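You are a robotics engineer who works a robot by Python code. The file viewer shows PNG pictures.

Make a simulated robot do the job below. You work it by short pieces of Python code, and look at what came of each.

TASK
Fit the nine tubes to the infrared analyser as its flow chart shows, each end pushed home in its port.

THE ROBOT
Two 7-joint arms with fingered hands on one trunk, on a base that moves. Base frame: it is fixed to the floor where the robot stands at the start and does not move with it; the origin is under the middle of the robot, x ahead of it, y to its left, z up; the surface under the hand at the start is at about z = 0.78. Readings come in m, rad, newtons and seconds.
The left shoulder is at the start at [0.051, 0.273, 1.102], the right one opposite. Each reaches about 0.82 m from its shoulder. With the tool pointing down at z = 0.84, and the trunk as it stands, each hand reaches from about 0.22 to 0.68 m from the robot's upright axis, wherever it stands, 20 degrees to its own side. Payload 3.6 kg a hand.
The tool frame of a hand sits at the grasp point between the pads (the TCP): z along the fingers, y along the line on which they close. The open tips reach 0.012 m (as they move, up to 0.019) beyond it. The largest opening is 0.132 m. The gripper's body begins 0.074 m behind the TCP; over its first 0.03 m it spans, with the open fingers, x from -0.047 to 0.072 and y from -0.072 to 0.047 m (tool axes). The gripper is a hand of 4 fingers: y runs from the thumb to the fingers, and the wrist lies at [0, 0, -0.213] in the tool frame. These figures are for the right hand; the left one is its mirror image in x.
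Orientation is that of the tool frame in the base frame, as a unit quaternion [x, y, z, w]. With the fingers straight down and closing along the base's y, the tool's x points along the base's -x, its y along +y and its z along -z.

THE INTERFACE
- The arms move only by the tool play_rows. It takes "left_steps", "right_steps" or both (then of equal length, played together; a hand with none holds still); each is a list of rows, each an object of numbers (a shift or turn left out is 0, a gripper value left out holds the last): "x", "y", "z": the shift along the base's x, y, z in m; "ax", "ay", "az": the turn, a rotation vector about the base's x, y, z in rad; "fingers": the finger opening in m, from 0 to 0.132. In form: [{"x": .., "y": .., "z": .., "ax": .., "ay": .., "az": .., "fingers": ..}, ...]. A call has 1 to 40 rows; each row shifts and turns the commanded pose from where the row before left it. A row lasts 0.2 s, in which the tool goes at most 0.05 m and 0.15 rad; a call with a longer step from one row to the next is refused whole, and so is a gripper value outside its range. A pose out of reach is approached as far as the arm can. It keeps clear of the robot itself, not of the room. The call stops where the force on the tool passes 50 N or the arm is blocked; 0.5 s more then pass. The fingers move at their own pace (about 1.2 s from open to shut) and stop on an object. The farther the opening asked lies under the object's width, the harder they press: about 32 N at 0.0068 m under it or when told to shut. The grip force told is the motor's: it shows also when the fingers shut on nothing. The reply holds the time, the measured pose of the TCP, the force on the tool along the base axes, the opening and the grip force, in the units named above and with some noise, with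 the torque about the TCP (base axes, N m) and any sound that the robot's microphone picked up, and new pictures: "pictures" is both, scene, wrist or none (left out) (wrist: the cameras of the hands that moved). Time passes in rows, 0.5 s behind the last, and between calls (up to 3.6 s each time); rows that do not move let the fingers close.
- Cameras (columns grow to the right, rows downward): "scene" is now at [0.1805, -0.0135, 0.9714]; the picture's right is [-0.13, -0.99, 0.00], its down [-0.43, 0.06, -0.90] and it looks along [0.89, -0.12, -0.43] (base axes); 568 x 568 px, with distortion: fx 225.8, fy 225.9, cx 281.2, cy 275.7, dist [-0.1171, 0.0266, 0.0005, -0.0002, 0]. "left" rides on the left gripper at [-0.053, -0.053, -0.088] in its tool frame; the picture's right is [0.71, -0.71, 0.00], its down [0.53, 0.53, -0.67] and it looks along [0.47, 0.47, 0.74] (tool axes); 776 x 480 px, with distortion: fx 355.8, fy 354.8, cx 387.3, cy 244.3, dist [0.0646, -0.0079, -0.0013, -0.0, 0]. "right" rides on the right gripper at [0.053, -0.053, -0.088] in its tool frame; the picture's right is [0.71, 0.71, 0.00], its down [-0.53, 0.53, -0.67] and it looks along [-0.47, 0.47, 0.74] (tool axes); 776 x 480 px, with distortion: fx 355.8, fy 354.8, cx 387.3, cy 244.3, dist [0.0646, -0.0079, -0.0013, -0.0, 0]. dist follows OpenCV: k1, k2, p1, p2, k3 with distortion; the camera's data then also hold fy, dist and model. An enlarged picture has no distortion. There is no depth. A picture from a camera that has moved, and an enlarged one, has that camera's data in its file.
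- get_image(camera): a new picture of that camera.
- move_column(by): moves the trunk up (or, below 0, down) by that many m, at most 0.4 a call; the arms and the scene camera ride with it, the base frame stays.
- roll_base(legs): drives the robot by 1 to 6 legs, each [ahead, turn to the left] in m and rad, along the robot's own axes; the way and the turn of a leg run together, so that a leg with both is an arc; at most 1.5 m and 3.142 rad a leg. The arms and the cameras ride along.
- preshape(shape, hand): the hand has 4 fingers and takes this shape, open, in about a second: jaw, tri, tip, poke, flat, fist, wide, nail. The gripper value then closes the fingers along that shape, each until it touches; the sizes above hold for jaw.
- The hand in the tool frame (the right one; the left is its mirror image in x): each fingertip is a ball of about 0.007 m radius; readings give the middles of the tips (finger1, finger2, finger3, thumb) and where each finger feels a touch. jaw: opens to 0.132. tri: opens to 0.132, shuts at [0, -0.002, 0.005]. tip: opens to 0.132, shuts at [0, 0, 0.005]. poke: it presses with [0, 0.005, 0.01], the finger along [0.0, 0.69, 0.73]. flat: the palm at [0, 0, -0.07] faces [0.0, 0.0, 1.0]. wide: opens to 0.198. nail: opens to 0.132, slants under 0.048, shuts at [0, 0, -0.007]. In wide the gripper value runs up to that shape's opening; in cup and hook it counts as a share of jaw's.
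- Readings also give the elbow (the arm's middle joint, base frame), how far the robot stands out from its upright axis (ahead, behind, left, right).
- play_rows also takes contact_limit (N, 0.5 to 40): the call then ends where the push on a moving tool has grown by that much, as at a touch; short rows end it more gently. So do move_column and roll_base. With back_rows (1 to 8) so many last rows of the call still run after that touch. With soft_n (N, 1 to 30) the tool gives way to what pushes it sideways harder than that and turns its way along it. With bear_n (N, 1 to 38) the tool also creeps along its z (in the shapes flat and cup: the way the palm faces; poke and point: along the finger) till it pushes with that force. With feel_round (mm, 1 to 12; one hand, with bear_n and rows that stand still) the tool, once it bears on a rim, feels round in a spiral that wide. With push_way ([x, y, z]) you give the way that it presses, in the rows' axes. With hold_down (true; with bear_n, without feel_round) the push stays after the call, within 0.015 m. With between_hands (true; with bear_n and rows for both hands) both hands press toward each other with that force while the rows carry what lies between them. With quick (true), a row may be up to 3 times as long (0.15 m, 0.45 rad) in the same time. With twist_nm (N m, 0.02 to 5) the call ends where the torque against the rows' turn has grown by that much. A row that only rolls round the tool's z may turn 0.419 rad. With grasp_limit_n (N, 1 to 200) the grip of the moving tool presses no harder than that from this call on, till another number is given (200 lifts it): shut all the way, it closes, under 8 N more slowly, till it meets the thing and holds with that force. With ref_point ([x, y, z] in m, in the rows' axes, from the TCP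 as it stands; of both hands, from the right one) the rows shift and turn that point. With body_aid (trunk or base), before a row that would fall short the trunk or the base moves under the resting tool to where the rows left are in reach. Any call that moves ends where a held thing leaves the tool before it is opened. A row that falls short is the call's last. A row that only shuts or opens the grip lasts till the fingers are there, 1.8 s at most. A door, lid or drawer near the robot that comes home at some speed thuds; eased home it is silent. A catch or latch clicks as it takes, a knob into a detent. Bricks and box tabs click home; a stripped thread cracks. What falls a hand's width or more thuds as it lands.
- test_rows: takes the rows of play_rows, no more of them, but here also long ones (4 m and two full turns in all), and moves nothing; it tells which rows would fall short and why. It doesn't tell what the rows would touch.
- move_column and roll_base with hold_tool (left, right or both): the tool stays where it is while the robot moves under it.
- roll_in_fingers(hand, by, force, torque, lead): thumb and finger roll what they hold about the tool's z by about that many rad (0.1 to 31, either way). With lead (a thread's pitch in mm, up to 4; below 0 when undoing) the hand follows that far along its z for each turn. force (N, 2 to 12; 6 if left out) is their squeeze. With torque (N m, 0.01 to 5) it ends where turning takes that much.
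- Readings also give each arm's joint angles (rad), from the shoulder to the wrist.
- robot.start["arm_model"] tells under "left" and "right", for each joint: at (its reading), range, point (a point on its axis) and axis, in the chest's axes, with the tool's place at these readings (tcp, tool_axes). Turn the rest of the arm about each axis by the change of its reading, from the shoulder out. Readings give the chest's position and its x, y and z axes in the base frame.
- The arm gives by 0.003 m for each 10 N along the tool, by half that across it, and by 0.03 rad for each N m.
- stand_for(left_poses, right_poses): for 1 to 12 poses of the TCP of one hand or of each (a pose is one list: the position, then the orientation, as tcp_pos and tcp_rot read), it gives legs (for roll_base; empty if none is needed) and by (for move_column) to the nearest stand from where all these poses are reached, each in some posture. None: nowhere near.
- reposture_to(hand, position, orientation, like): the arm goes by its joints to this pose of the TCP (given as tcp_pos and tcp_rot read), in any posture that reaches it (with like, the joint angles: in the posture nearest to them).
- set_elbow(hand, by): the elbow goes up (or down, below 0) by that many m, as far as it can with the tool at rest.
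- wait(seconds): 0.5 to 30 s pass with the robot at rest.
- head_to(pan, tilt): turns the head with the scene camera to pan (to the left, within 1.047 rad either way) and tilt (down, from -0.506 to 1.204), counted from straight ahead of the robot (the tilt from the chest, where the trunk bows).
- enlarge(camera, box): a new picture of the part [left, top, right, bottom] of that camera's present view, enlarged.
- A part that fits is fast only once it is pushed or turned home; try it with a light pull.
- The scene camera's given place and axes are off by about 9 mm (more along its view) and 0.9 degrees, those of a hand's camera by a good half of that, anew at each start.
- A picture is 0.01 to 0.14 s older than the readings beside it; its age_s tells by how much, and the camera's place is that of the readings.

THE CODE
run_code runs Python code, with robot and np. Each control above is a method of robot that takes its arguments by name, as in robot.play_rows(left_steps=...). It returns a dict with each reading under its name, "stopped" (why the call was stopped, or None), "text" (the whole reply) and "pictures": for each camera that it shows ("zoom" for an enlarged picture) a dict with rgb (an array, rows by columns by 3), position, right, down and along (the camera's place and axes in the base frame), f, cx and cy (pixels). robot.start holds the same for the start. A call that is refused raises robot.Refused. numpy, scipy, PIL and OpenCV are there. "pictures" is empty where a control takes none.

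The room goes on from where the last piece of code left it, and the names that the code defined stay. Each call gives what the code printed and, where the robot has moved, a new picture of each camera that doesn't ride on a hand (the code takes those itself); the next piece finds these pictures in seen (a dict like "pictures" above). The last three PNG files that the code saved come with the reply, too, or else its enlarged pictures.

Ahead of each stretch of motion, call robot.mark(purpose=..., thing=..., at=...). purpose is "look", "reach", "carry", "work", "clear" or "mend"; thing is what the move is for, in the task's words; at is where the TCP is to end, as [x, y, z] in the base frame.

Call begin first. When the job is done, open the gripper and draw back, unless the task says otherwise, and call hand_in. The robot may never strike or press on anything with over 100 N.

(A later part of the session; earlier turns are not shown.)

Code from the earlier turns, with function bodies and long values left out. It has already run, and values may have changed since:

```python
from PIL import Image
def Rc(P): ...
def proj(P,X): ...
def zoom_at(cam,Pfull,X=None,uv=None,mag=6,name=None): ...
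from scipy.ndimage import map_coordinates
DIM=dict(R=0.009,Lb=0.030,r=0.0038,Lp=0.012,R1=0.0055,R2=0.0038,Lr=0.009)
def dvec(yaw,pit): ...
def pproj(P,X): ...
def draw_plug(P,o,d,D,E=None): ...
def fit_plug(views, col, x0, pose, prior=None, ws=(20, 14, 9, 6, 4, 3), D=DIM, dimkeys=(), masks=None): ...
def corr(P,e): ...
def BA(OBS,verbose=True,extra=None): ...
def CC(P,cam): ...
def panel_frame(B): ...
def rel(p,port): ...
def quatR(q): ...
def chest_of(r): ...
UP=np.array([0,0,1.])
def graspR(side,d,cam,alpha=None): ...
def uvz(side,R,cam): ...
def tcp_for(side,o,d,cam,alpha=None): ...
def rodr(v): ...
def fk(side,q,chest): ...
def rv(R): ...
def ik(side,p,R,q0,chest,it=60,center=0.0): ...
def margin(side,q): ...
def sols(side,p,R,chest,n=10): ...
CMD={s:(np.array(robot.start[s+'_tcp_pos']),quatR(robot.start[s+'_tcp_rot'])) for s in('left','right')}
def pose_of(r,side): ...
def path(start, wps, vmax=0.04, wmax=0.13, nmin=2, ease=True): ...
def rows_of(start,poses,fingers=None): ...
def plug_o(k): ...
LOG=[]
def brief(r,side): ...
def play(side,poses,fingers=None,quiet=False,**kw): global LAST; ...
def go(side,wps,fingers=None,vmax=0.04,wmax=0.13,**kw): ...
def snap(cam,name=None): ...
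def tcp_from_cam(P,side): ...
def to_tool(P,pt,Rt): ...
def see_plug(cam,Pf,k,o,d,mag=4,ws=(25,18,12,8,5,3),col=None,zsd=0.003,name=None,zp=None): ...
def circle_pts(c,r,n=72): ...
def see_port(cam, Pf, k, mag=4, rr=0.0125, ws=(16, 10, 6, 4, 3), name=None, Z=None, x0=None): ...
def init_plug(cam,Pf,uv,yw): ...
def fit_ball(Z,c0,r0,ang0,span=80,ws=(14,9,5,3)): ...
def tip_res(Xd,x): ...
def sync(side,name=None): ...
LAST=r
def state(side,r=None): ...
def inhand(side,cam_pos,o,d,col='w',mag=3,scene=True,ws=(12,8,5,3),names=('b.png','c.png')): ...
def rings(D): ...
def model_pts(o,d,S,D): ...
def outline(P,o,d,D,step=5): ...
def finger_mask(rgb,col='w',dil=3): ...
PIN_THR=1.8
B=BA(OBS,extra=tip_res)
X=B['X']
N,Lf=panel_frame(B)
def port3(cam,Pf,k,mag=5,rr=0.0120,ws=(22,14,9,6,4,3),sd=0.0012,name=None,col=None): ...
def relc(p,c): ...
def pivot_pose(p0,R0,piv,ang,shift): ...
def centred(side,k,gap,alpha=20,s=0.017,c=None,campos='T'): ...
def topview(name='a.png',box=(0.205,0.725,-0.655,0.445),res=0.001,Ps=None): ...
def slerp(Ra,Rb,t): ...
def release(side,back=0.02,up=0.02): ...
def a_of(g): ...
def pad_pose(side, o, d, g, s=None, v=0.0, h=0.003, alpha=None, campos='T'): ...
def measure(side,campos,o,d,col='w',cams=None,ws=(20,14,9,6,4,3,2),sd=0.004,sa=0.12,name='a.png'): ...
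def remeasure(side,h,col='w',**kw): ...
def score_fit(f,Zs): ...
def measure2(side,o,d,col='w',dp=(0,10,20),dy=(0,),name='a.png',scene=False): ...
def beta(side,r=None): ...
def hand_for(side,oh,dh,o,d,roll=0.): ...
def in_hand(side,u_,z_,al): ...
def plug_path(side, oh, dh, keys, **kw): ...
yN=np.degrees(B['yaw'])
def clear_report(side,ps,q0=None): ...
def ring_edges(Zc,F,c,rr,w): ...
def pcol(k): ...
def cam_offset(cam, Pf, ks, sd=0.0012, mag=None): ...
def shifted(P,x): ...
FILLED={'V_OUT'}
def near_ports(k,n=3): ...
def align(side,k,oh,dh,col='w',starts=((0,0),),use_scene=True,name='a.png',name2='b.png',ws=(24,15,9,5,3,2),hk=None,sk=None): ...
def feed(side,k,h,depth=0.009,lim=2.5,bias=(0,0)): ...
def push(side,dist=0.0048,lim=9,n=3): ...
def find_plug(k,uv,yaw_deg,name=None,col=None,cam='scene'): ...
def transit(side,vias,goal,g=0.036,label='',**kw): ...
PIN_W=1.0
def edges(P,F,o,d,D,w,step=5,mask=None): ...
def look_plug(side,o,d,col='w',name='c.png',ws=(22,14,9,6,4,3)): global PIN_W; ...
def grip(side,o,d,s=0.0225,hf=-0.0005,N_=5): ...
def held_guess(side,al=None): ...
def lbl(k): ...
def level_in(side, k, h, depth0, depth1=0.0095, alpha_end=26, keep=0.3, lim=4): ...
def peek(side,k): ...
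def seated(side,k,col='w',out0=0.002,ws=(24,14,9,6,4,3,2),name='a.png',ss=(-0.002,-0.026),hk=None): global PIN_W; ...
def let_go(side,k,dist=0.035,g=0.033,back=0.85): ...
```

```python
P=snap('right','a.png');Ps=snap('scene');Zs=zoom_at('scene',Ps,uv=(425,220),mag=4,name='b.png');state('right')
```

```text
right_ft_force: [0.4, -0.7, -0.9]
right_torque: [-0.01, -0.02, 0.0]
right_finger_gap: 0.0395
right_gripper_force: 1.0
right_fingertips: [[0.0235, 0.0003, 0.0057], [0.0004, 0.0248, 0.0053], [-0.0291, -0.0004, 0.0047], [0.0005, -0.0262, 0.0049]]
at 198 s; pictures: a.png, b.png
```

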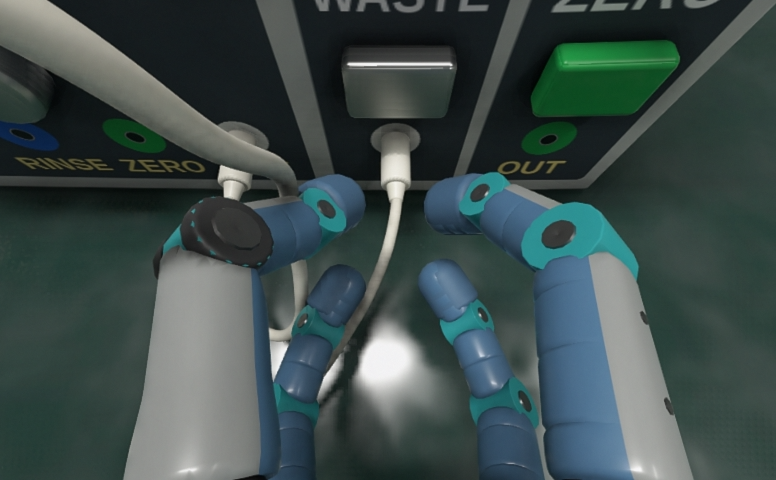

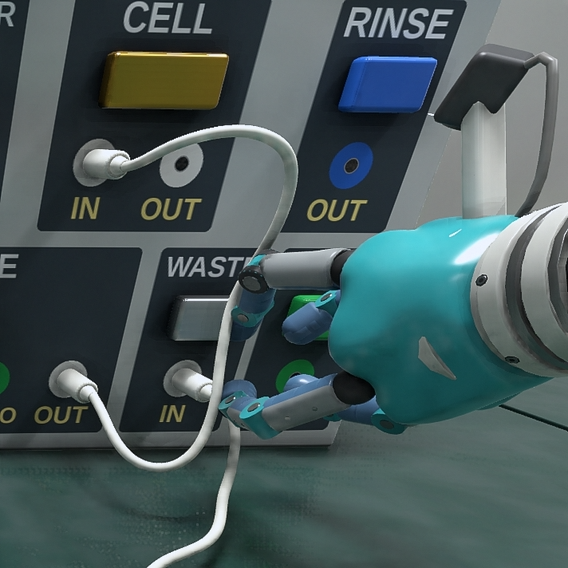

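```python
oP,dP=find_plug('GR',(533,321.5),-92,name='b.png')
hov=pad_pose('right',oP,dP,0.036,h=0.02)
ps=transit('right',[((0.50,-0.35,0.885),0.15),((0.44,-0.385,0.88),0.55),(hov[0]+[0.005,0,0.025],0.95)],hov)
```

```text
GR o [ 0.3795 -0.4144  0.7861] yaw,pitch [-92.6   0.1] [0.26] [0.78] moved(mm) [ 0.1  5.9 -0.2]
n 14 wrist min z 0.952, min to panel 0.239 | palm min z 0.872 | cam min z 0.950, to panel 0.140
every row is in reach
at 198 s; pictures: scene, b.png
```

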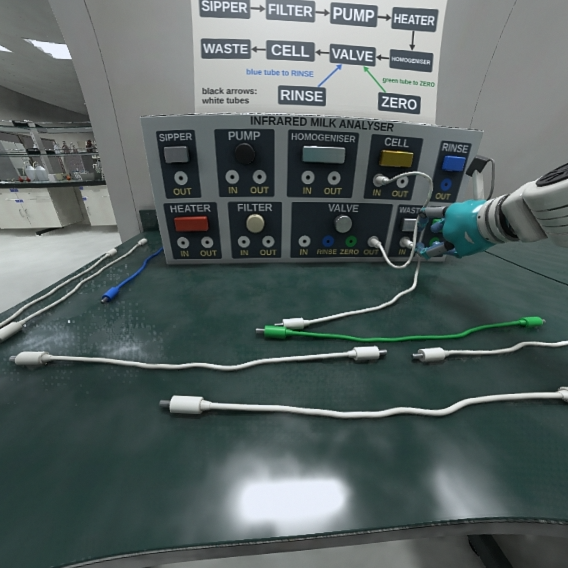

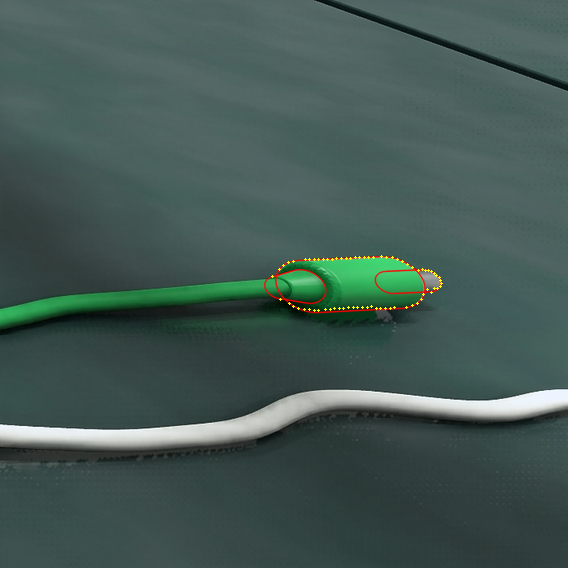

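```python
robot.mark(purpose='reach',thing='green tube, end for ZERO OUT',at=pad_pose('right',oP,dP,0.017,h=0)[0].tolist())
r=play('right',ps,fingers=0.036);print(r['right_joint angles'])
oP,dP,f=look_plug('right',oP,dP,col='g')
if f['inl'][0]>0.7 and not r['stopped']: r=grip('right',oP,dP)
```

```text
t=201.8 right pos [ 0.3801 -0.3988  0.8238] err(mm) [-0.1  0.5 -0.4] rot err [-1. -2.  2.] F [0.0, -0.1, 0.3] gap 0.0346 grip 0.1 | stopped: None
[1.67, 0.979, -2.023, 2.046, 1.333, -1.803, -0.897]
  plug [ 0.3793 -0.4135  0.7861] yaw -92.4 134 [0.22] [0.99] vs expected mm [-0.2  0.9 -0.3] | hand err [0.3 0.9 0. ]
t=208.6 right pos [ 0.3801 -0.3949  0.8003] err(mm) [ 0.  -0.5  2.1] rot err [-4. -0. -2.] F [-0.6, -1.2, 8.2] gap 0.023 grip 5.1 | stopped: None
    right_touch: [-, [-0.0035, 0.0129, 0.0035], [-0.0126, 0.0039, 0.0034], -]
[(1, 'tip u,z', np.float64(-11.4), np.float64(3.9), 'touch', np.float64(-11.6), np.float64(3.5)), (2, 'tip u,z', np.float64(-11.7), np.float64(3.5), 'touch', np.float64(-11.7), np.float64(3.4))]
at 211 s; pictures: scene, c.png, b.png
```

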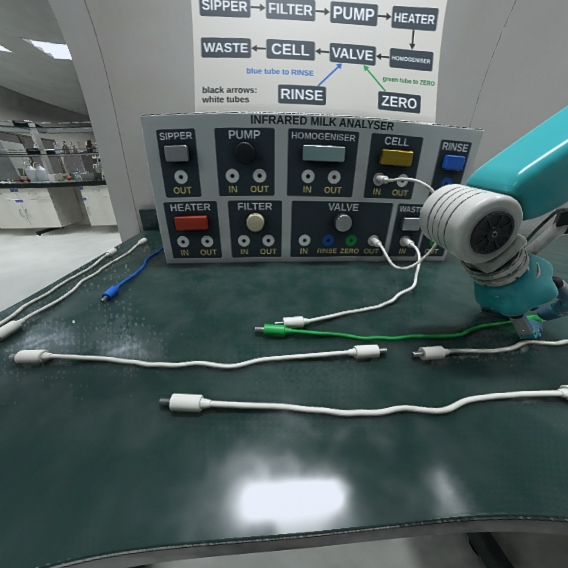

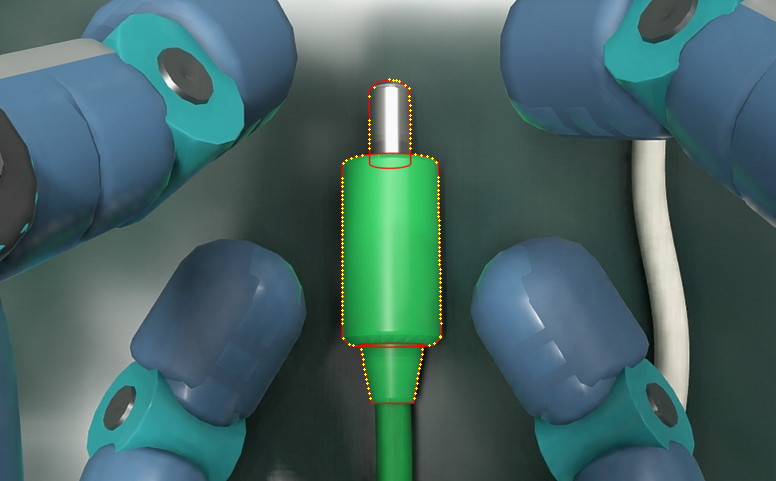

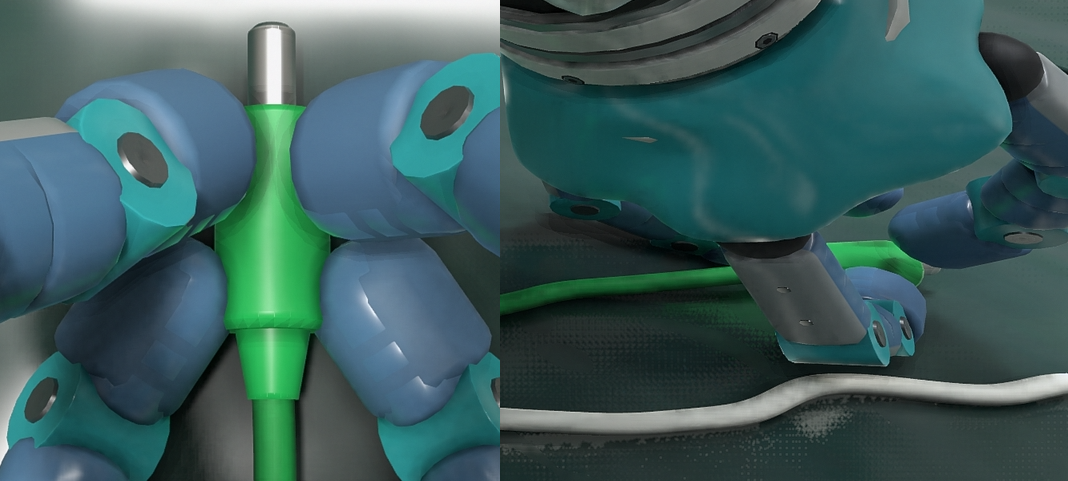

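```python
def carry_keys(side,k,d0,mids,pit=6,roll=0,out=0.022):
    oh,dh=held_guess(side);p0,R0=CMD[side];o0=p0+R0@oh;y0=np.degrees(np.arctan2(d0[1],d0[0]))
    dT=dvec(B['yaw'],np.radians(pit));oT=X[k]-out*N-0.012*dT
    keys=[(o0,y0,0,0),(o0+[0,0,0.018],y0,1,0)]+[(np.array(m[0],float) if len(m[0])==3 else oT-m[0][0]*N+m[0][1]*Lf,m[1],m[2],m[3]) for m in mids]+[(oT,yN,pit,roll)]
    ps=plug_path(side,oh,dh,keys,vmax=0.033,wmax=0.13);clear_report(side,ps);return ps,oh,dh
def ok_rows(side,ps): return 'every row is in reach' in robot.test_rows(**{side+'_steps':rows_of(CMD[side],ps[:40])})['text']
ps,oh,dh=carry_keys('right','ZERO_OUT',dP,[((0.425,-0.435,0.83),-62,5,0),((0.485,-0.43,0.833),-27,6,0),((0.04,-0.003),-8,6,0)])
if ok_rows('right',ps):
    robot.mark(purpose='carry',thing='green tube, end for ZERO OUT',at=ps[-1][0].tolist())
    r=play('right',ps,grasp_limit_n=7);beta('right');P=snap('right','c.png')
    h=align('right','ZERO_OUT',oh,dh,col='g',starts=((5,0),(14,0)),hk=['ZERO_OUT'],sk=['V_ZERO','V_RINSE'],use_scene=False)
```

```text
n 15 wrist min z 0.940, min to panel 0.236 | palm min z 0.861 | cam min z 0.940, to panel 0.094
every row is in reach
t=216.7 right pos [ 0.5628 -0.408   0.8381] err(mm) [-0.5  0.7 -0.6] rot err [-1.  0. -3.] F [0.1, 0.4, 0.4] gap 0.0229 grip 7.1 | stopped: None
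    right_touch: [-, [-0.0025, 0.0132, 0.004], [-0.0116, 0.0039, 0.0043], -]
[(1, 'tip u,z', np.float64(-11.4), np.float64(3.9), 'touch', np.float64(-11.1), np.float64(4.0)), (2, 'tip u,z', np.float64(-11.6), np.float64(3.4), 'touch', np.float64(-11.0), np.float64(4.3))]
  right panel seen off (out,left,up) [0.08 0.48 0.33] inliers {'ZERO_OUT': 120}
  scene panel seen off (out,left,up) [-0.13 -0.16 -0.04] inliers {'V_ZERO': 120, 'V_RINSE': 120}
  starts [(83, [-5.9, 21.5]), (82, [-6.5, 5.1])]
  plug yaw,pitch to port [-2.4 21.5] n [57, 51] [0.14, 0.48] [0.96, 0.96] | in hand [ 5.2 -1.1 17.6] alpha 52.5 yaw -2.4 s 21.7 n 0.4
  TIP (out,left,up) mm [24.88 -1.93  9.82]
at 222 s; pictures: scene, c.png, a.png, b.png
```

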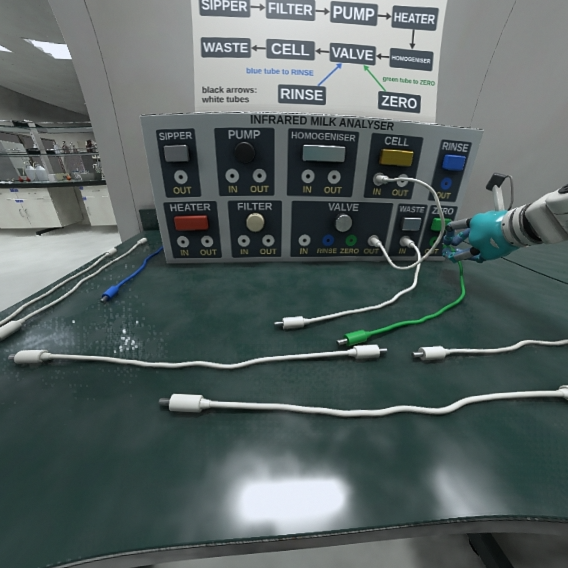

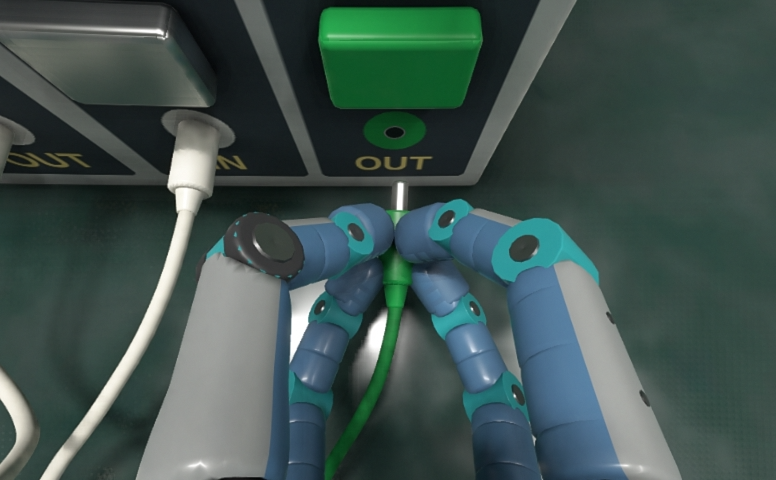

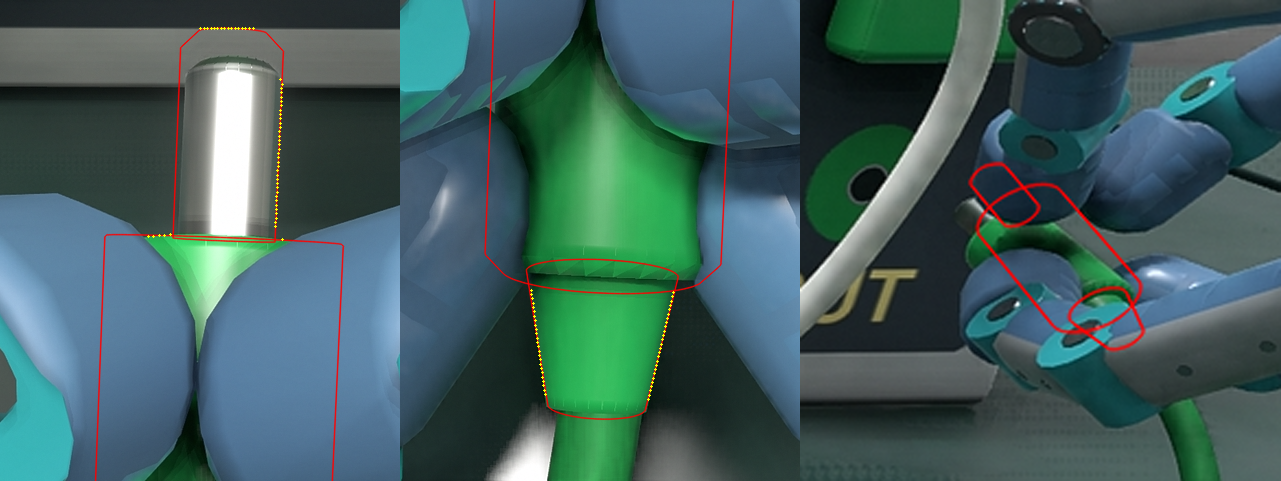

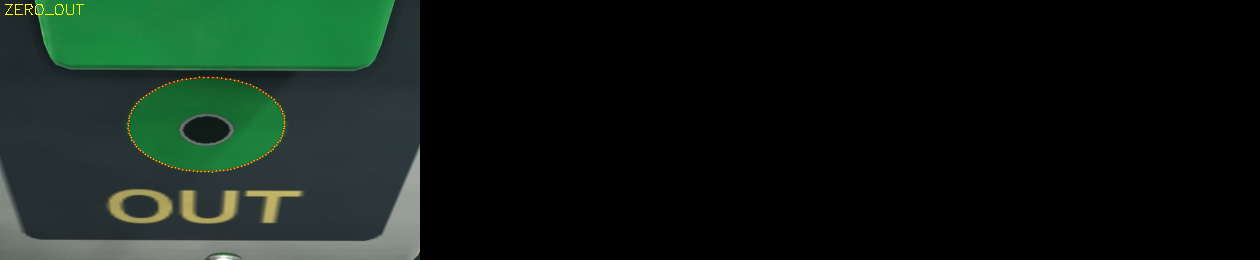

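```python
def _edges(P,F,o,d,D,w,step=5,mask=None):
    O,H=outline(P,o,d,D,step)
    if len(O)==0: return np.zeros((0,6)),np.zeros((0,2)),np.zeros(0)
    uv=pproj(P,model_pts(o,d,O[:,:3],D));n=O[:,3:5];ts=np.arange(-w-1,w+1.01,0.5);tg=np.c_[-n[:,1],n[:,0]]
    body,im=F;pin=O[:,0]==1
    def prof(I,U,offs=(-2,0,2)):
        acc=0
        for a in offs:
            Xq=U[:,None,:]+a*tg[:,None,:]+ts[None,:,None]*n[:,None,:];acc=acc+map_coordinates(I,[Xq[...,1],Xq[...,0]],order=1,mode='nearest')
        return acc/len(offs)
    def cgrad(U,offs=(-2,0,2)): pc=np.stack([prof(im[...,c],U,offs) for c in range(3)],-1);return np.linalg.norm(pc[:,4:]-pc[:,:-4],axis=-1)/2/1.7
    pb=prof(body,uv);gb=-(pb[:,4:]-pb[:,:-4])/2;gc=cgrad(uv)
    # end of the pin: drop edges that run on beyond the pin on both sides (background lines)
    e2=pproj(P,np.array([o,o+0.012*d]));axv=(e2[1]-e2[0])/(np.linalg.norm(e2[1]-e2[0])+1e-9);end=pin&(n@axv>0.9)
    if end.any():
        wp=D['r']*P['f']/((o-P['position'])@P['along']);side=np.array([-axv[1],axv[0]]);c=(uv-e2[1])@side
        bg=np.minimum(*[cgrad(uv+np.outer(s*1.7*wp-c,side),(0,)) for s in(-1,1)])
        from scipy.ndimage import maximum_filter1d
        gc=np.where(end[:,None]&(maximum_filter1d(bg,9,axis=1)>0.5*gc)&(maximum_filter1d(bg,9,axis=1)>2.5),0,gc)
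    g=np.where(pin[:,None],gc,gb);tm=ts[2:-2]
    i=np.clip((g*np.exp(-0.5*(tm/(w*1.2))**2)).argmax(1),1,len(tm)-2);k=np.arange(len(i));good=g[k,i]>4
    for j in np.where(pin)[0]:
        gj=g[j];pk=np.where((gj[1:-1]>=gj[:-2])&(gj[1:-1]>=gj[2:])&(gj[1:-1]>max(PIN_THR,0.06*gj.max())))[0]+1
        good[j]=len(pk)>0
        if len(pk): i[j]=pk[-1]
    a,b,c=g[k,i-1],g[k,i],g[k,i+1];off=np.clip(0.5*(a-c)/np.minimum(a-2*b+c,-1e-6),-1,1)
    E=uv+(tm[i]+0.5*off)[:,None]*n;Hh,Ww=body.shape
    ok=good&(uv[:,0]>3)&(uv[:,0]<Ww-4)&(uv[:,1]>3)&(uv[:,1]<Hh-4)
    if mask is not None:
        for Q in (uv,E): ok&=~mask[np.clip(Q[:,1].astype(int),0,Hh-1),np.clip(Q[:,0].astype(int),0,Ww-1)]
    wt=np.where(pin,np.clip(b/4,0.4,1),np.clip(b/15,0,1))
    return O[ok],E[ok],wt[ok]
PIN_THR=1.4
h=align('right','ZERO_OUT',oh,dh,col='g',starts=((0,-2),(6,-2),(12,-2)),hk=['ZERO_OUT'],sk=['V_ZERO','V_RINSE'],use_scene=False,name2=None)
```

```text
right panel seen off (out,left,up) [0.08 0.44 0.33] inliers {'ZERO_OUT': 120}
  scene panel seen off (out,left,up) [-0.13 -0.15 -0.04] inliers {'V_ZERO': 120, 'V_RINSE': 120}
  starts [(134, [-6.4, 11.7]), (134, [-6.4, 11.7]), (82, [-6.5, 5.2])]
  plug yaw,pitch to port [-2.8 11.7] n [99, 56] [0.21, 0.33] [1.0, 1.0] | in hand [ 0.7 -1.5 22. ] alpha 42.7 yaw -2.9 s 21.7 n 3.0
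  TIP (out,left,up) mm [22.81 -2.44  1.76]
at 227 s; pictures: a.png
```

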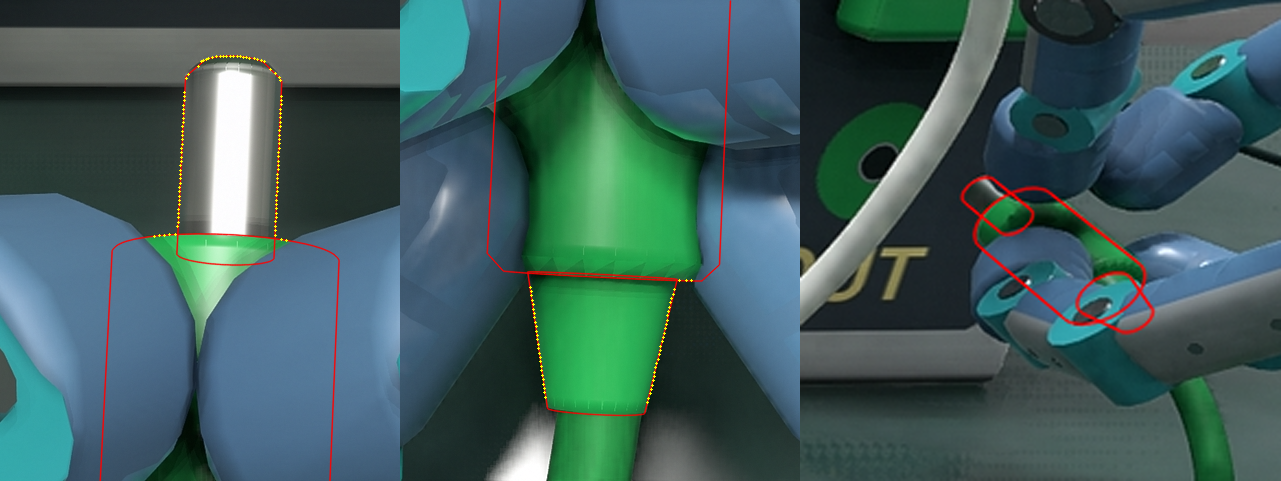

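```python
def seat(side,k,lim=13):
    ok=push(side,0.0066,lim=lim,n=3)
    if not ok:
        F=-np.array(LAST[side+'_ft_force'])@N;print('  axial force',round(F,1))
        if F<12: ok=push(side,0.0025,lim=max(3,14-F),n=2)
    return ok
def insert_flat(side,k,h,bias=(0,0.0005)):
    r=feed(side,k,h,depth=0.004,bias=bias)
    if r['stopped']: return False
    r=level_in(side,k,h,0.004,lim=6);beta(side)
    ok='snap' in str(r.get('heard','')) or seat(side,k)
    if ok: FILLED.add(k)
    return ok
ok=insert_flat('right','ZERO_OUT',h);peek('right','ZERO_OUT');topview('a.png')
```

```text
t=229.6 right pos [ 0.5891 -0.4089  0.8366] err(mm) [-0.4 -0.6 -1.5] rot err [ 0.  3. -1.] F [-1.3, 1.1, -0.2] gap 0.0229 grip 7.2 | stopped: None
    right_touch: [-, [-0.0033, 0.0128, 0.0041], [-0.0118, 0.0046, 0.0043], -]
  pin depth by travel: 4.0 mm
  level: lateral [-0.1 -1.1  4.6] pitch by 4.9
t=231.7 right pos [ 0.5933 -0.4088  0.8422] err(mm) [ 0.1  0.8 -0.6] rot err [ 4. -0. -1.] F [-2.4, 0.5, 0.4] gap 0.023 grip 7.5 | stopped: None
    right_touch: [-, [-0.0028, 0.0131, 0.0042], [-0.012, 0.004, 0.0041], -]
[(1, 'tip u,z', np.float64(-11.4), np.float64(3.9), 'touch', np.float64(-11.2), np.float64(4.2)), (2, 'tip u,z', np.float64(-11.6), np.float64(3.4), 'touch', np.float64(-11.3), np.float64(4.1))]
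t=232.9 right pos [ 0.5955 -0.4098  0.8424] err(mm) [-4.3  0.3 -0.4] rot err [3. 5. 1.] F [-6.1, -0.2, 0.9] gap 0.0234 grip 7.1 | stopped: None
    right_touch: [-, [-0.0027, 0.0129, 0.0035], [-0.012, 0.0036, 0.0048], -]
  no snap
  axial force 6.1
t=233.9 right pos [ 0.5967 -0.4096  0.8418] err(mm) [-5.6  0.6 -1. ] rot err [3. 5. 1.] F [-10.6, -0.5, 1.1] gap 0.0229 grip 6.7 | stopped: None
    right_touch: [[0.021, -0.0028, -0.0011], [-0.0029, 0.0127, 0.0046], [-0.0122, 0.0044, 0.0059], [0.004, -0.0187, -0.0003]]
  no snap
at 234 s; pictures: scene, b.png, a.png
```

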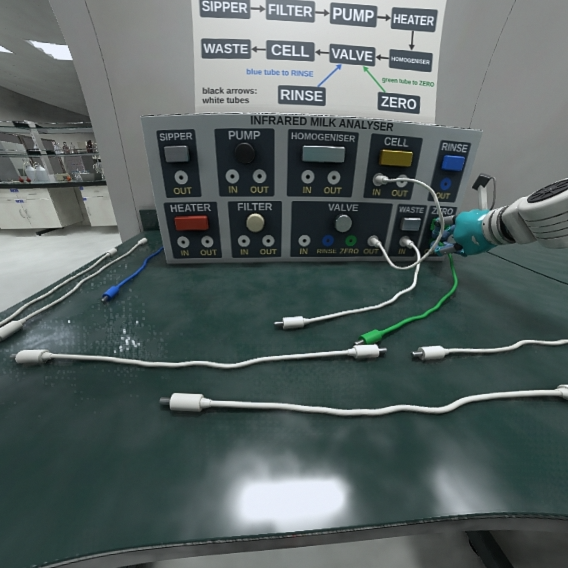

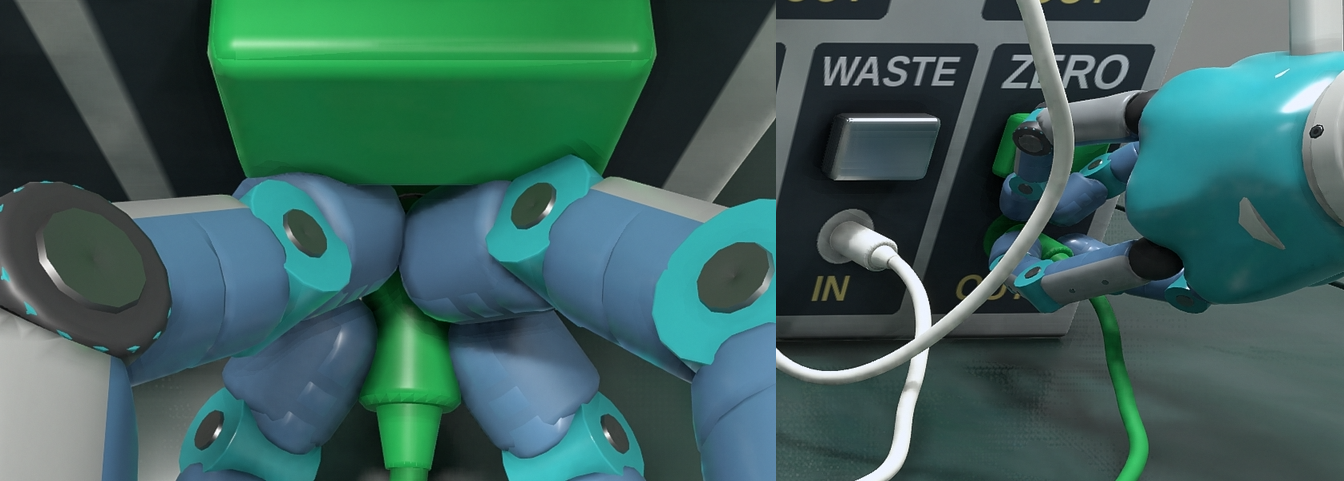

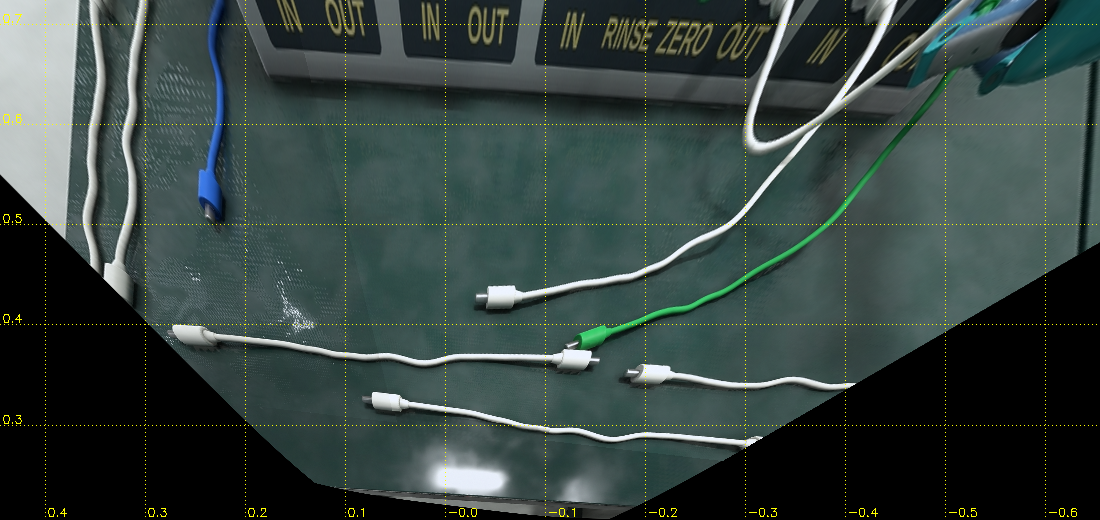

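```python
def repitch(side,da,back=0.003):
    p0,R0=CMD[side];u,v,z=uvz(side,R0,'T');piv=p0-0.011*u+0.004*z;ps=[]
    for a,b in((0.15,1),(0.6,1),(1,1)):
        Q=rodr(-v*np.radians(da)*a);ps.append((piv-N*back*b+Q@(p0-piv),Q@R0))
    return play(side,ps)
r=repitch('right',9,back=0.004)
ok=push('right',0.0055,lim=13);beta('right');peek('right','ZERO_OUT')
```

```text
t=234.8 right pos [ 0.5975 -0.4096  0.8421] err(mm) [ 1.1  0.2 -0.7] rot err [  2. 101.  -1.] F [-1.4, 0.2, 2.1] gap 0.0231 grip 7.1 | stopped: stopped in row 3 (right hand): the held thing left the tool; the commanded pose is now the measured one
    right_touch: [-, [-0.0025, 0.0129, 0.0044], [-0.0114, 0.0035, 0.0052], -]
    stopped in row 3 (right hand): the held thing left the tool; the commanded pose is now the measured one
t=236.1 right pos [ 0.5989 -0.4101  0.8425] err(mm) [-4.1 -0.2  0.4] rot err [4. 4. 1.] F [-8.3, 0.0, 0.9] gap 0.023 grip 6.6 | stopped: None
    right_touch: [[0.0197, -0.0028, -0.0011], [-0.0027, 0.0132, 0.0045], [-0.0117, 0.0049, 0.0043], [0.0038, -0.0187, -0.0005]]
  no snap
[(0, 'tip u,z', np.float64(5.4), np.float64(0.0), 'touch', np.float64(15.9), np.float64(-1.1)), (1, 'tip u,z', np.float64(-11.5), np.float64(2.7), 'touch', np.float64(-11.2), np.float64(4.5)), (2, 'tip u,z', np.float64(-11.6), np.float64(3.4), 'touch', np.float64(-11.7), np.float64(4.3)), (3, 'tip u,z', np.float64(7.7), np.float64(1.8), 'touch', np.float64(15.9), np.float64(-0.5))]
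at 236 s; pictures: scene, b.png
```

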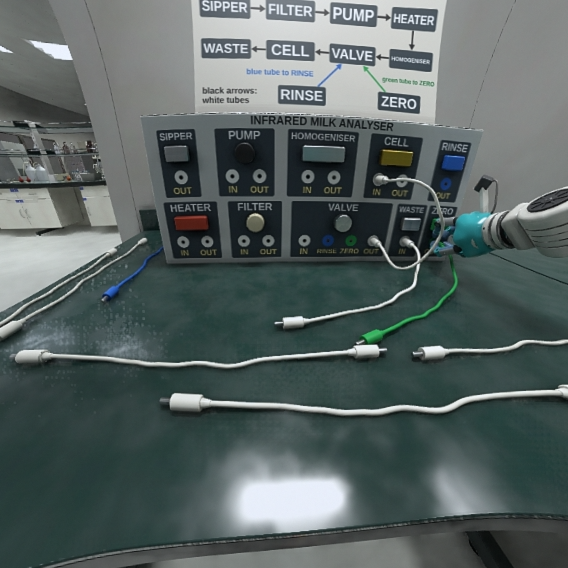

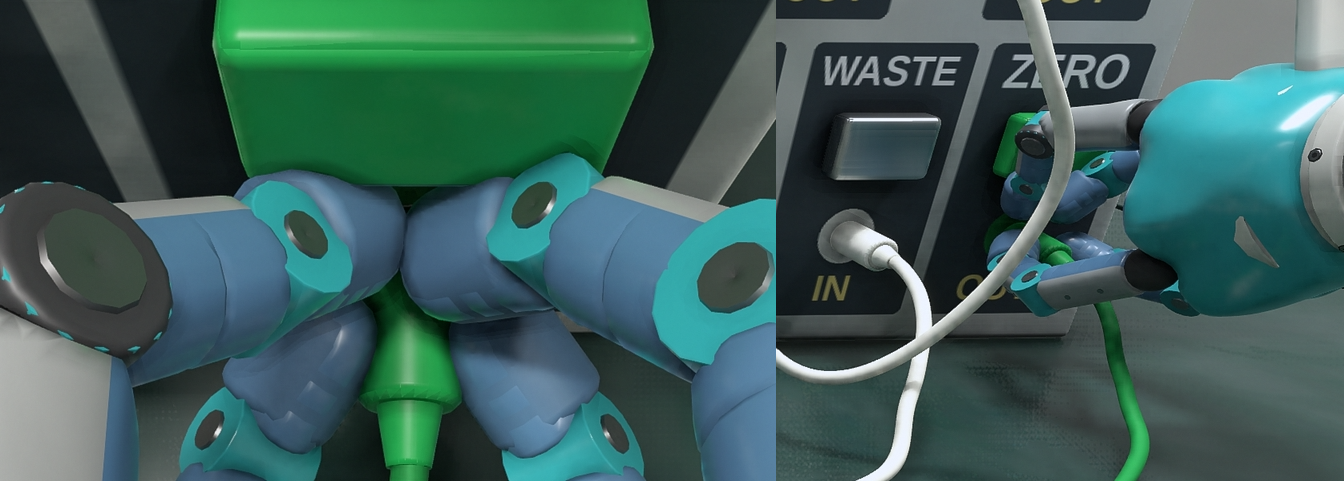

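```python
def regrip_push(side,k,gap=0.002,roll=0.,alpha=18,s=0.019,N_=12):
    p0,R0=CMD[side];F=max(0,-np.array(LAST[side+'_ft_force'])@N);pm,Rm=pose_of(LAST,side);pt,Rt=tcp_from_cam(snap(side),side);pa=0.5*(pm+pt)
    pc,Rc_=centred(side,k,gap,alpha,s);Q=rodr(N*roll);Rc_=Q@Rc_;pc=X[k]+Q@(pc-X[k]);un=((p0-pa)@N)*N
    off=(p0-un)-pa;pc=pc+off;p1=p0-un
    ps=[(p1-0.001*N,R0),(p1-0.004*N+0.15*(pc-p1),slerp(R0,Rc_,0.2)),(p1-0.004*N+0.55*(pc-p1),slerp(R0,Rc_,0.6)),(pc-0.002*N,slerp(R0,Rc_,0.95)),(pc,Rc_)]
    r=play(side,ps,fingers=[0.032]*5)
    if r['stopped']: return False
    r=play(side,[(pc,Rc_)]*2,fingers=[0.02,0.0],grasp_limit_n=N_);beta(side)
    if r['stopped']: return False
    return push(side,gap+0.005,lim=16,n=3)
robot.mark(purpose='mend',thing='green tube, end into ZERO OUT',at=centred('right','ZERO_OUT',0,18,0.019)[0].tolist())
ok=regrip_push('right','ZERO_OUT');peek('right','ZERO_OUT')
```

```text
t=237.5 right pos [ 0.5905 -0.4106  0.8307] err(mm) [-0.3 -1.1  0.6] rot err [ 4. -1.  2.] F [0.4, -0.1, -0.1] gap 0.0314 grip 0.2 | stopped: None
t=239.0 right pos [ 0.5905 -0.4102  0.8306] err(mm) [-0.3 -0.7  0.5] rot err [ 3.  2. -0.] F [0.3, 0.2, 0.5] gap 0.0151 grip 9.0 | stopped: None
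    right_touch: [[0.0057, -0.0007, 0.0051], [0.0001, 0.0085, 0.003], [-0.0077, 0.0001, 0.003], [0.0002, -0.0064, 0.0053]]
[(0, 'tip u,z', np.float64(7.5), np.float64(3.5), 'touch', np.float64(4.5), np.float64(5.1)), (1, 'tip u,z', np.float64(-8.7), np.float64(4.0), 'touch', np.float64(-5.9), np.float64(3.0)), (2, 'tip u,z', np.float64(-8.8), np.float64(5.0), 'touch', np.float64(-5.5), np.float64(3.0)), (3, 'tip u,z', np.float64(8.5), np.float64(3.7), 'touch', np.float64(4.7), np.float64(5.3))]
t=240.0 right pos [ 0.5945 -0.4102  0.8315] err(mm) [-3.3 -0.2  1.4] rot err [ 2.  1. -2.] F [-6.8, -1.8, 4.5] gap 0.0152 grip 11.4 | stopped: None
    right_touch: [[0.008, -0.0004, 0.0052], [-0.0001, 0.0076, 0.0031], [-0.0069, -0.0003, 0.0041], [-0.0002, -0.0063, 0.0053]]
    heard: snap
  SNAP
at 240 s; pictures: scene, b.png
```

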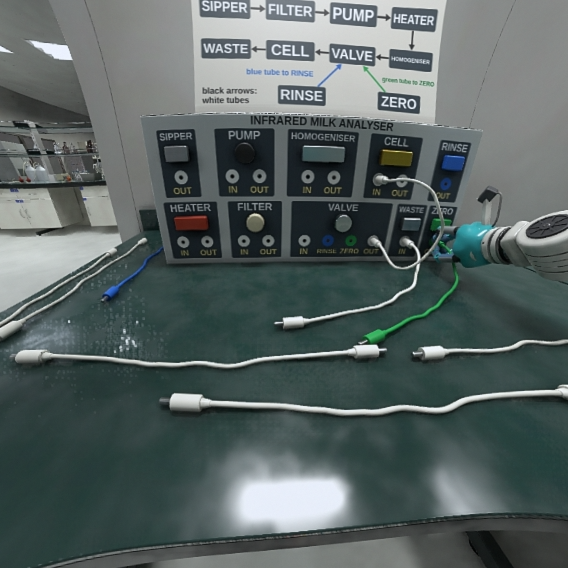

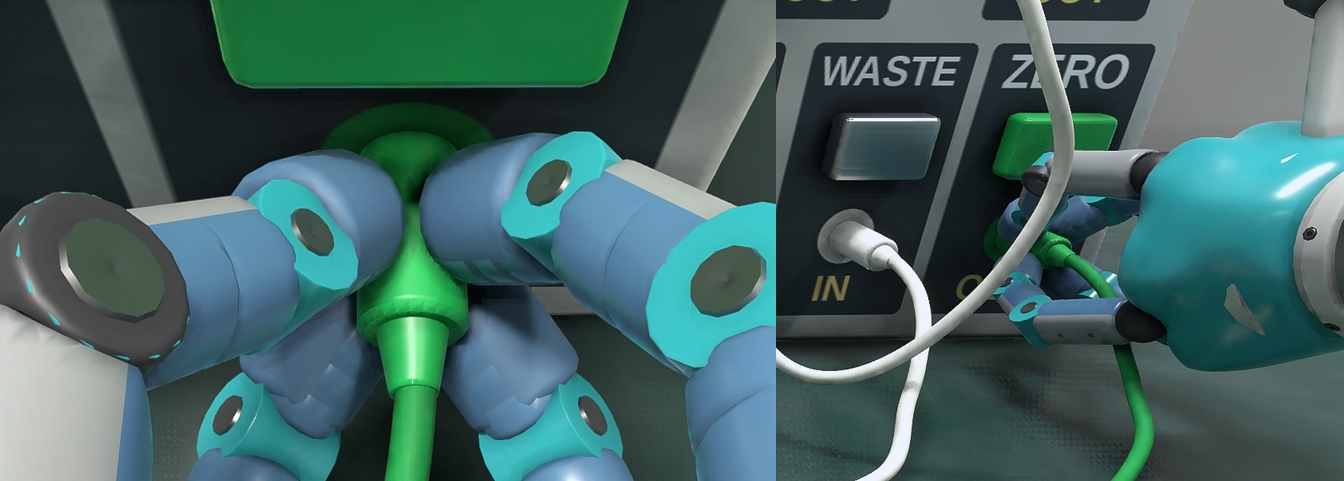

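```python
FILLED.add('ZERO_OUT')
def pick(side,oP,dP,ps,thing,col='w',s=0.0225):
    robot.mark(purpose='reach',thing=thing,at=pad_pose(side,oP,dP,0.017,h=0)[0].tolist())
    r=play(side,ps,fingers=0.036);print(r[side+'_joint angles'])
    if r['stopped']: return None
    oP,dP,f=look_plug(side,oP,dP,col=col)
    if f['inl'][0]>0.7 and len(f['Es'][0][0])>60: grip(side,oP,dP,s=s);return dP
    print('NOT GRIPPED');return None
r=let_go('right','ZERO_OUT',dist=0.05,back=1.1)
oP,dP=find_plug('T4L',(292,322.5),92,name=None)
hov=pad_pose('right',oP,dP,0.036,h=0.02)
ps=transit('right',[((0.475,-0.385,0.88),0.2),((0.425,-0.27,0.89),0.65),(hov[0]+[0,-0.02,0.035],0.97)],hov)
if ok_rows('right',ps): dP=pick('right',oP,dP,ps,'white tube, end for CELL OUT')
```

```text
t=241.5 right pos [ 0.5394 -0.4066  0.8446] err(mm) [-0.9 -0.2 -0.9] rot err [4. 3. 0.] F [0.7, 0.7, 0.8] gap 0.0351 grip 0.1 | stopped: None
T4L o [ 0.4244 -0.0413  0.7863] yaw,pitch [91.6  0. ] [0.11] [0.92] moved(mm) [-0.3 -1.3  0.1]
n 17 wrist min z 0.921, min to panel 0.198 | palm min z 0.872 | cam min z 0.950, to panel 0.157
every row is in reach
t=245.5 right pos [ 0.4234 -0.0571  0.8244] err(mm) [-1.5 -0.7  0.2] rot err [3. 6. 0.] F [0.1, -0.3, -0.5] gap 0.0361 grip 0.1 | stopped: None
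[1.841, 0.845, -2.236, 1.878, -2.492, -0.363, 0.003]
  plug [ 0.4234 -0.0412  0.7863] yaw 91.6 139 [0.13] [0.92] vs expected mm [-1.   0.2 -0.1] | hand err [-1.4  0.1  0.7]
t=252.2 right pos [ 0.4247 -0.059   0.8001] err(mm) [0.7 1.3 1.8] rot err [-7. -5.  3.] F [-0.4, -0.5, 6.3] gap 0.023 grip 5.1 | stopped: None
    right_touch: [-, [-0.0027, 0.0133, 0.0046], [-0.0131, 0.0032, 0.0042], -]
[(1, 'tip u,z', np.float64(-11.5), np.float64(4.6), 'touch', np.float64(-11.3), np.float64(4.6)), (2, 'tip u,z', np.float64(-11.7), np.float64(4.1), 'touch', np.float64(-11.5), np.float64(4.2))]
at 254 s; pictures: scene, c.png, b.png
```

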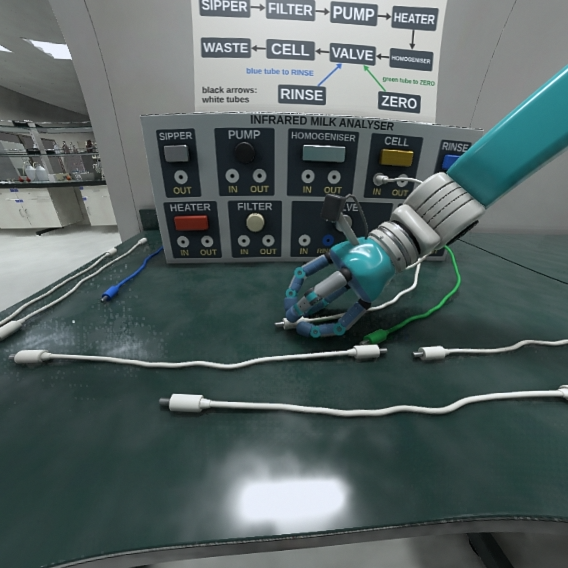

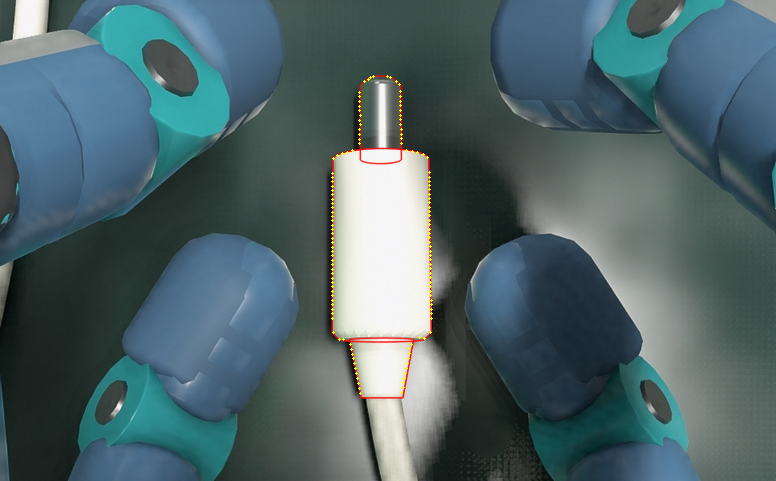

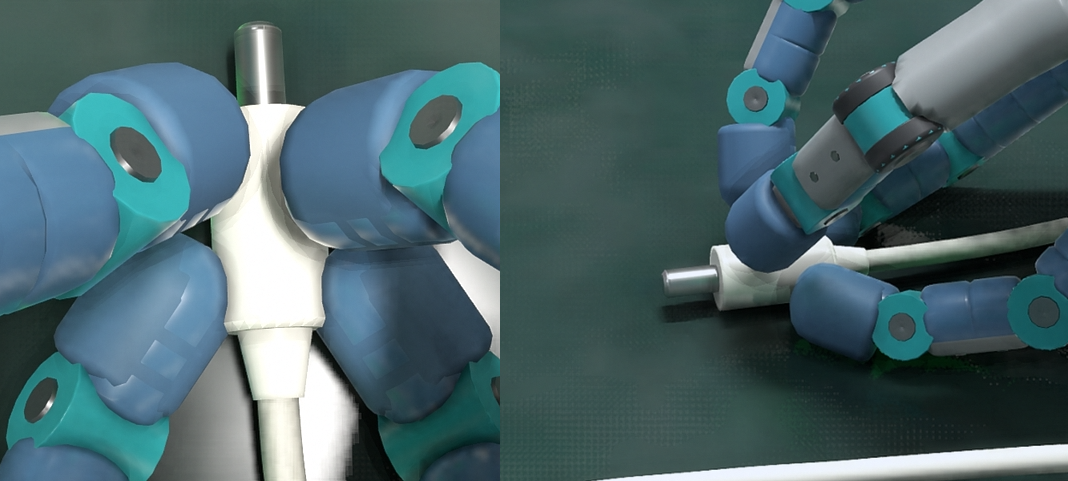

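```python
p0,R0=CMD['right'];o0=p0+R0@held_guess('right')[0]
ps,oh,dh=carry_keys('right','CELL_OUT',dP,[(o0+[0,-0.004,0.035],85,0,27),(o0+[0,-0.012,0.06],74,0,56),(o0+[0.005,-0.03,0.11],60,0,85),((0.455,-0.16,0.99),38,0,92),((0.51,-0.29,1.0),8,0,92),((0.035,-0.008),-2,0,92)],pit=0,roll=92)
if ok_rows('right',ps):
    robot.mark(purpose='carry',thing='white tube, end for CELL OUT',at=ps[-1][0].tolist())
    r=play('right',ps,grasp_limit_n=7);beta('right');P=snap('right','c.png')
    h=align('right','CELL_OUT',oh,dh,starts=((0,0),(7,0),(-7,0)),hk=['CELL_OUT'],sk=['HOM_OUT','HOM_IN'],use_scene=False)
```

```text
n 26 wrist min z 0.904, min to panel 0.141 | palm min z 0.862 | cam min z 0.904, to panel 0.080
every row is in reach
t=262.4 right pos [ 0.5731 -0.3124  0.9522] err(mm) [ 2.6 -0.7 -1.5] rot err [3. 2. 8.] F [1.7, -0.6, 0.3] gap 0.0173 grip 7.0 | stopped: None
    right_touch: [-, [-0.0041, 0.0127, 0.0049], [-0.012, 0.003, 0.0047], -]
[(1, 'tip u,z', np.float64(-9.9), np.float64(4.3), 'touch', np.float64(-11.9), np.float64(4.9)), (2, 'tip u,z', np.float64(-11.0), np.float64(4.4), 'touch', np.float64(-10.6), np.float64(4.7))]
  right panel seen off (out,left,up) [0.35 1.18 1.29] inliers {'CELL_OUT': 120}
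  scene panel seen off (out,left,up) [ 0.21 -0.1  -0.05] inliers {'HOM_OUT': 120, 'HOM_IN': 120}
  starts [(44, [-42.1, 0.7]), (43, [-61.5, 0.5]), (40, [-37.9, 1.7])]
  plug yaw,pitch to port [-38.5   0.7] n [53, 23] [0.51, 0.53] [0.89, 0.78] | in hand [16.1  0.5  2. ] alpha 75.9 yaw 2.2 s 26.6 n -8.7
  TIP (out,left,up) mm [ 29.5  -32.7   -2.02]
at 268 s; pictures: scene, c.png, a.png, b.png
```

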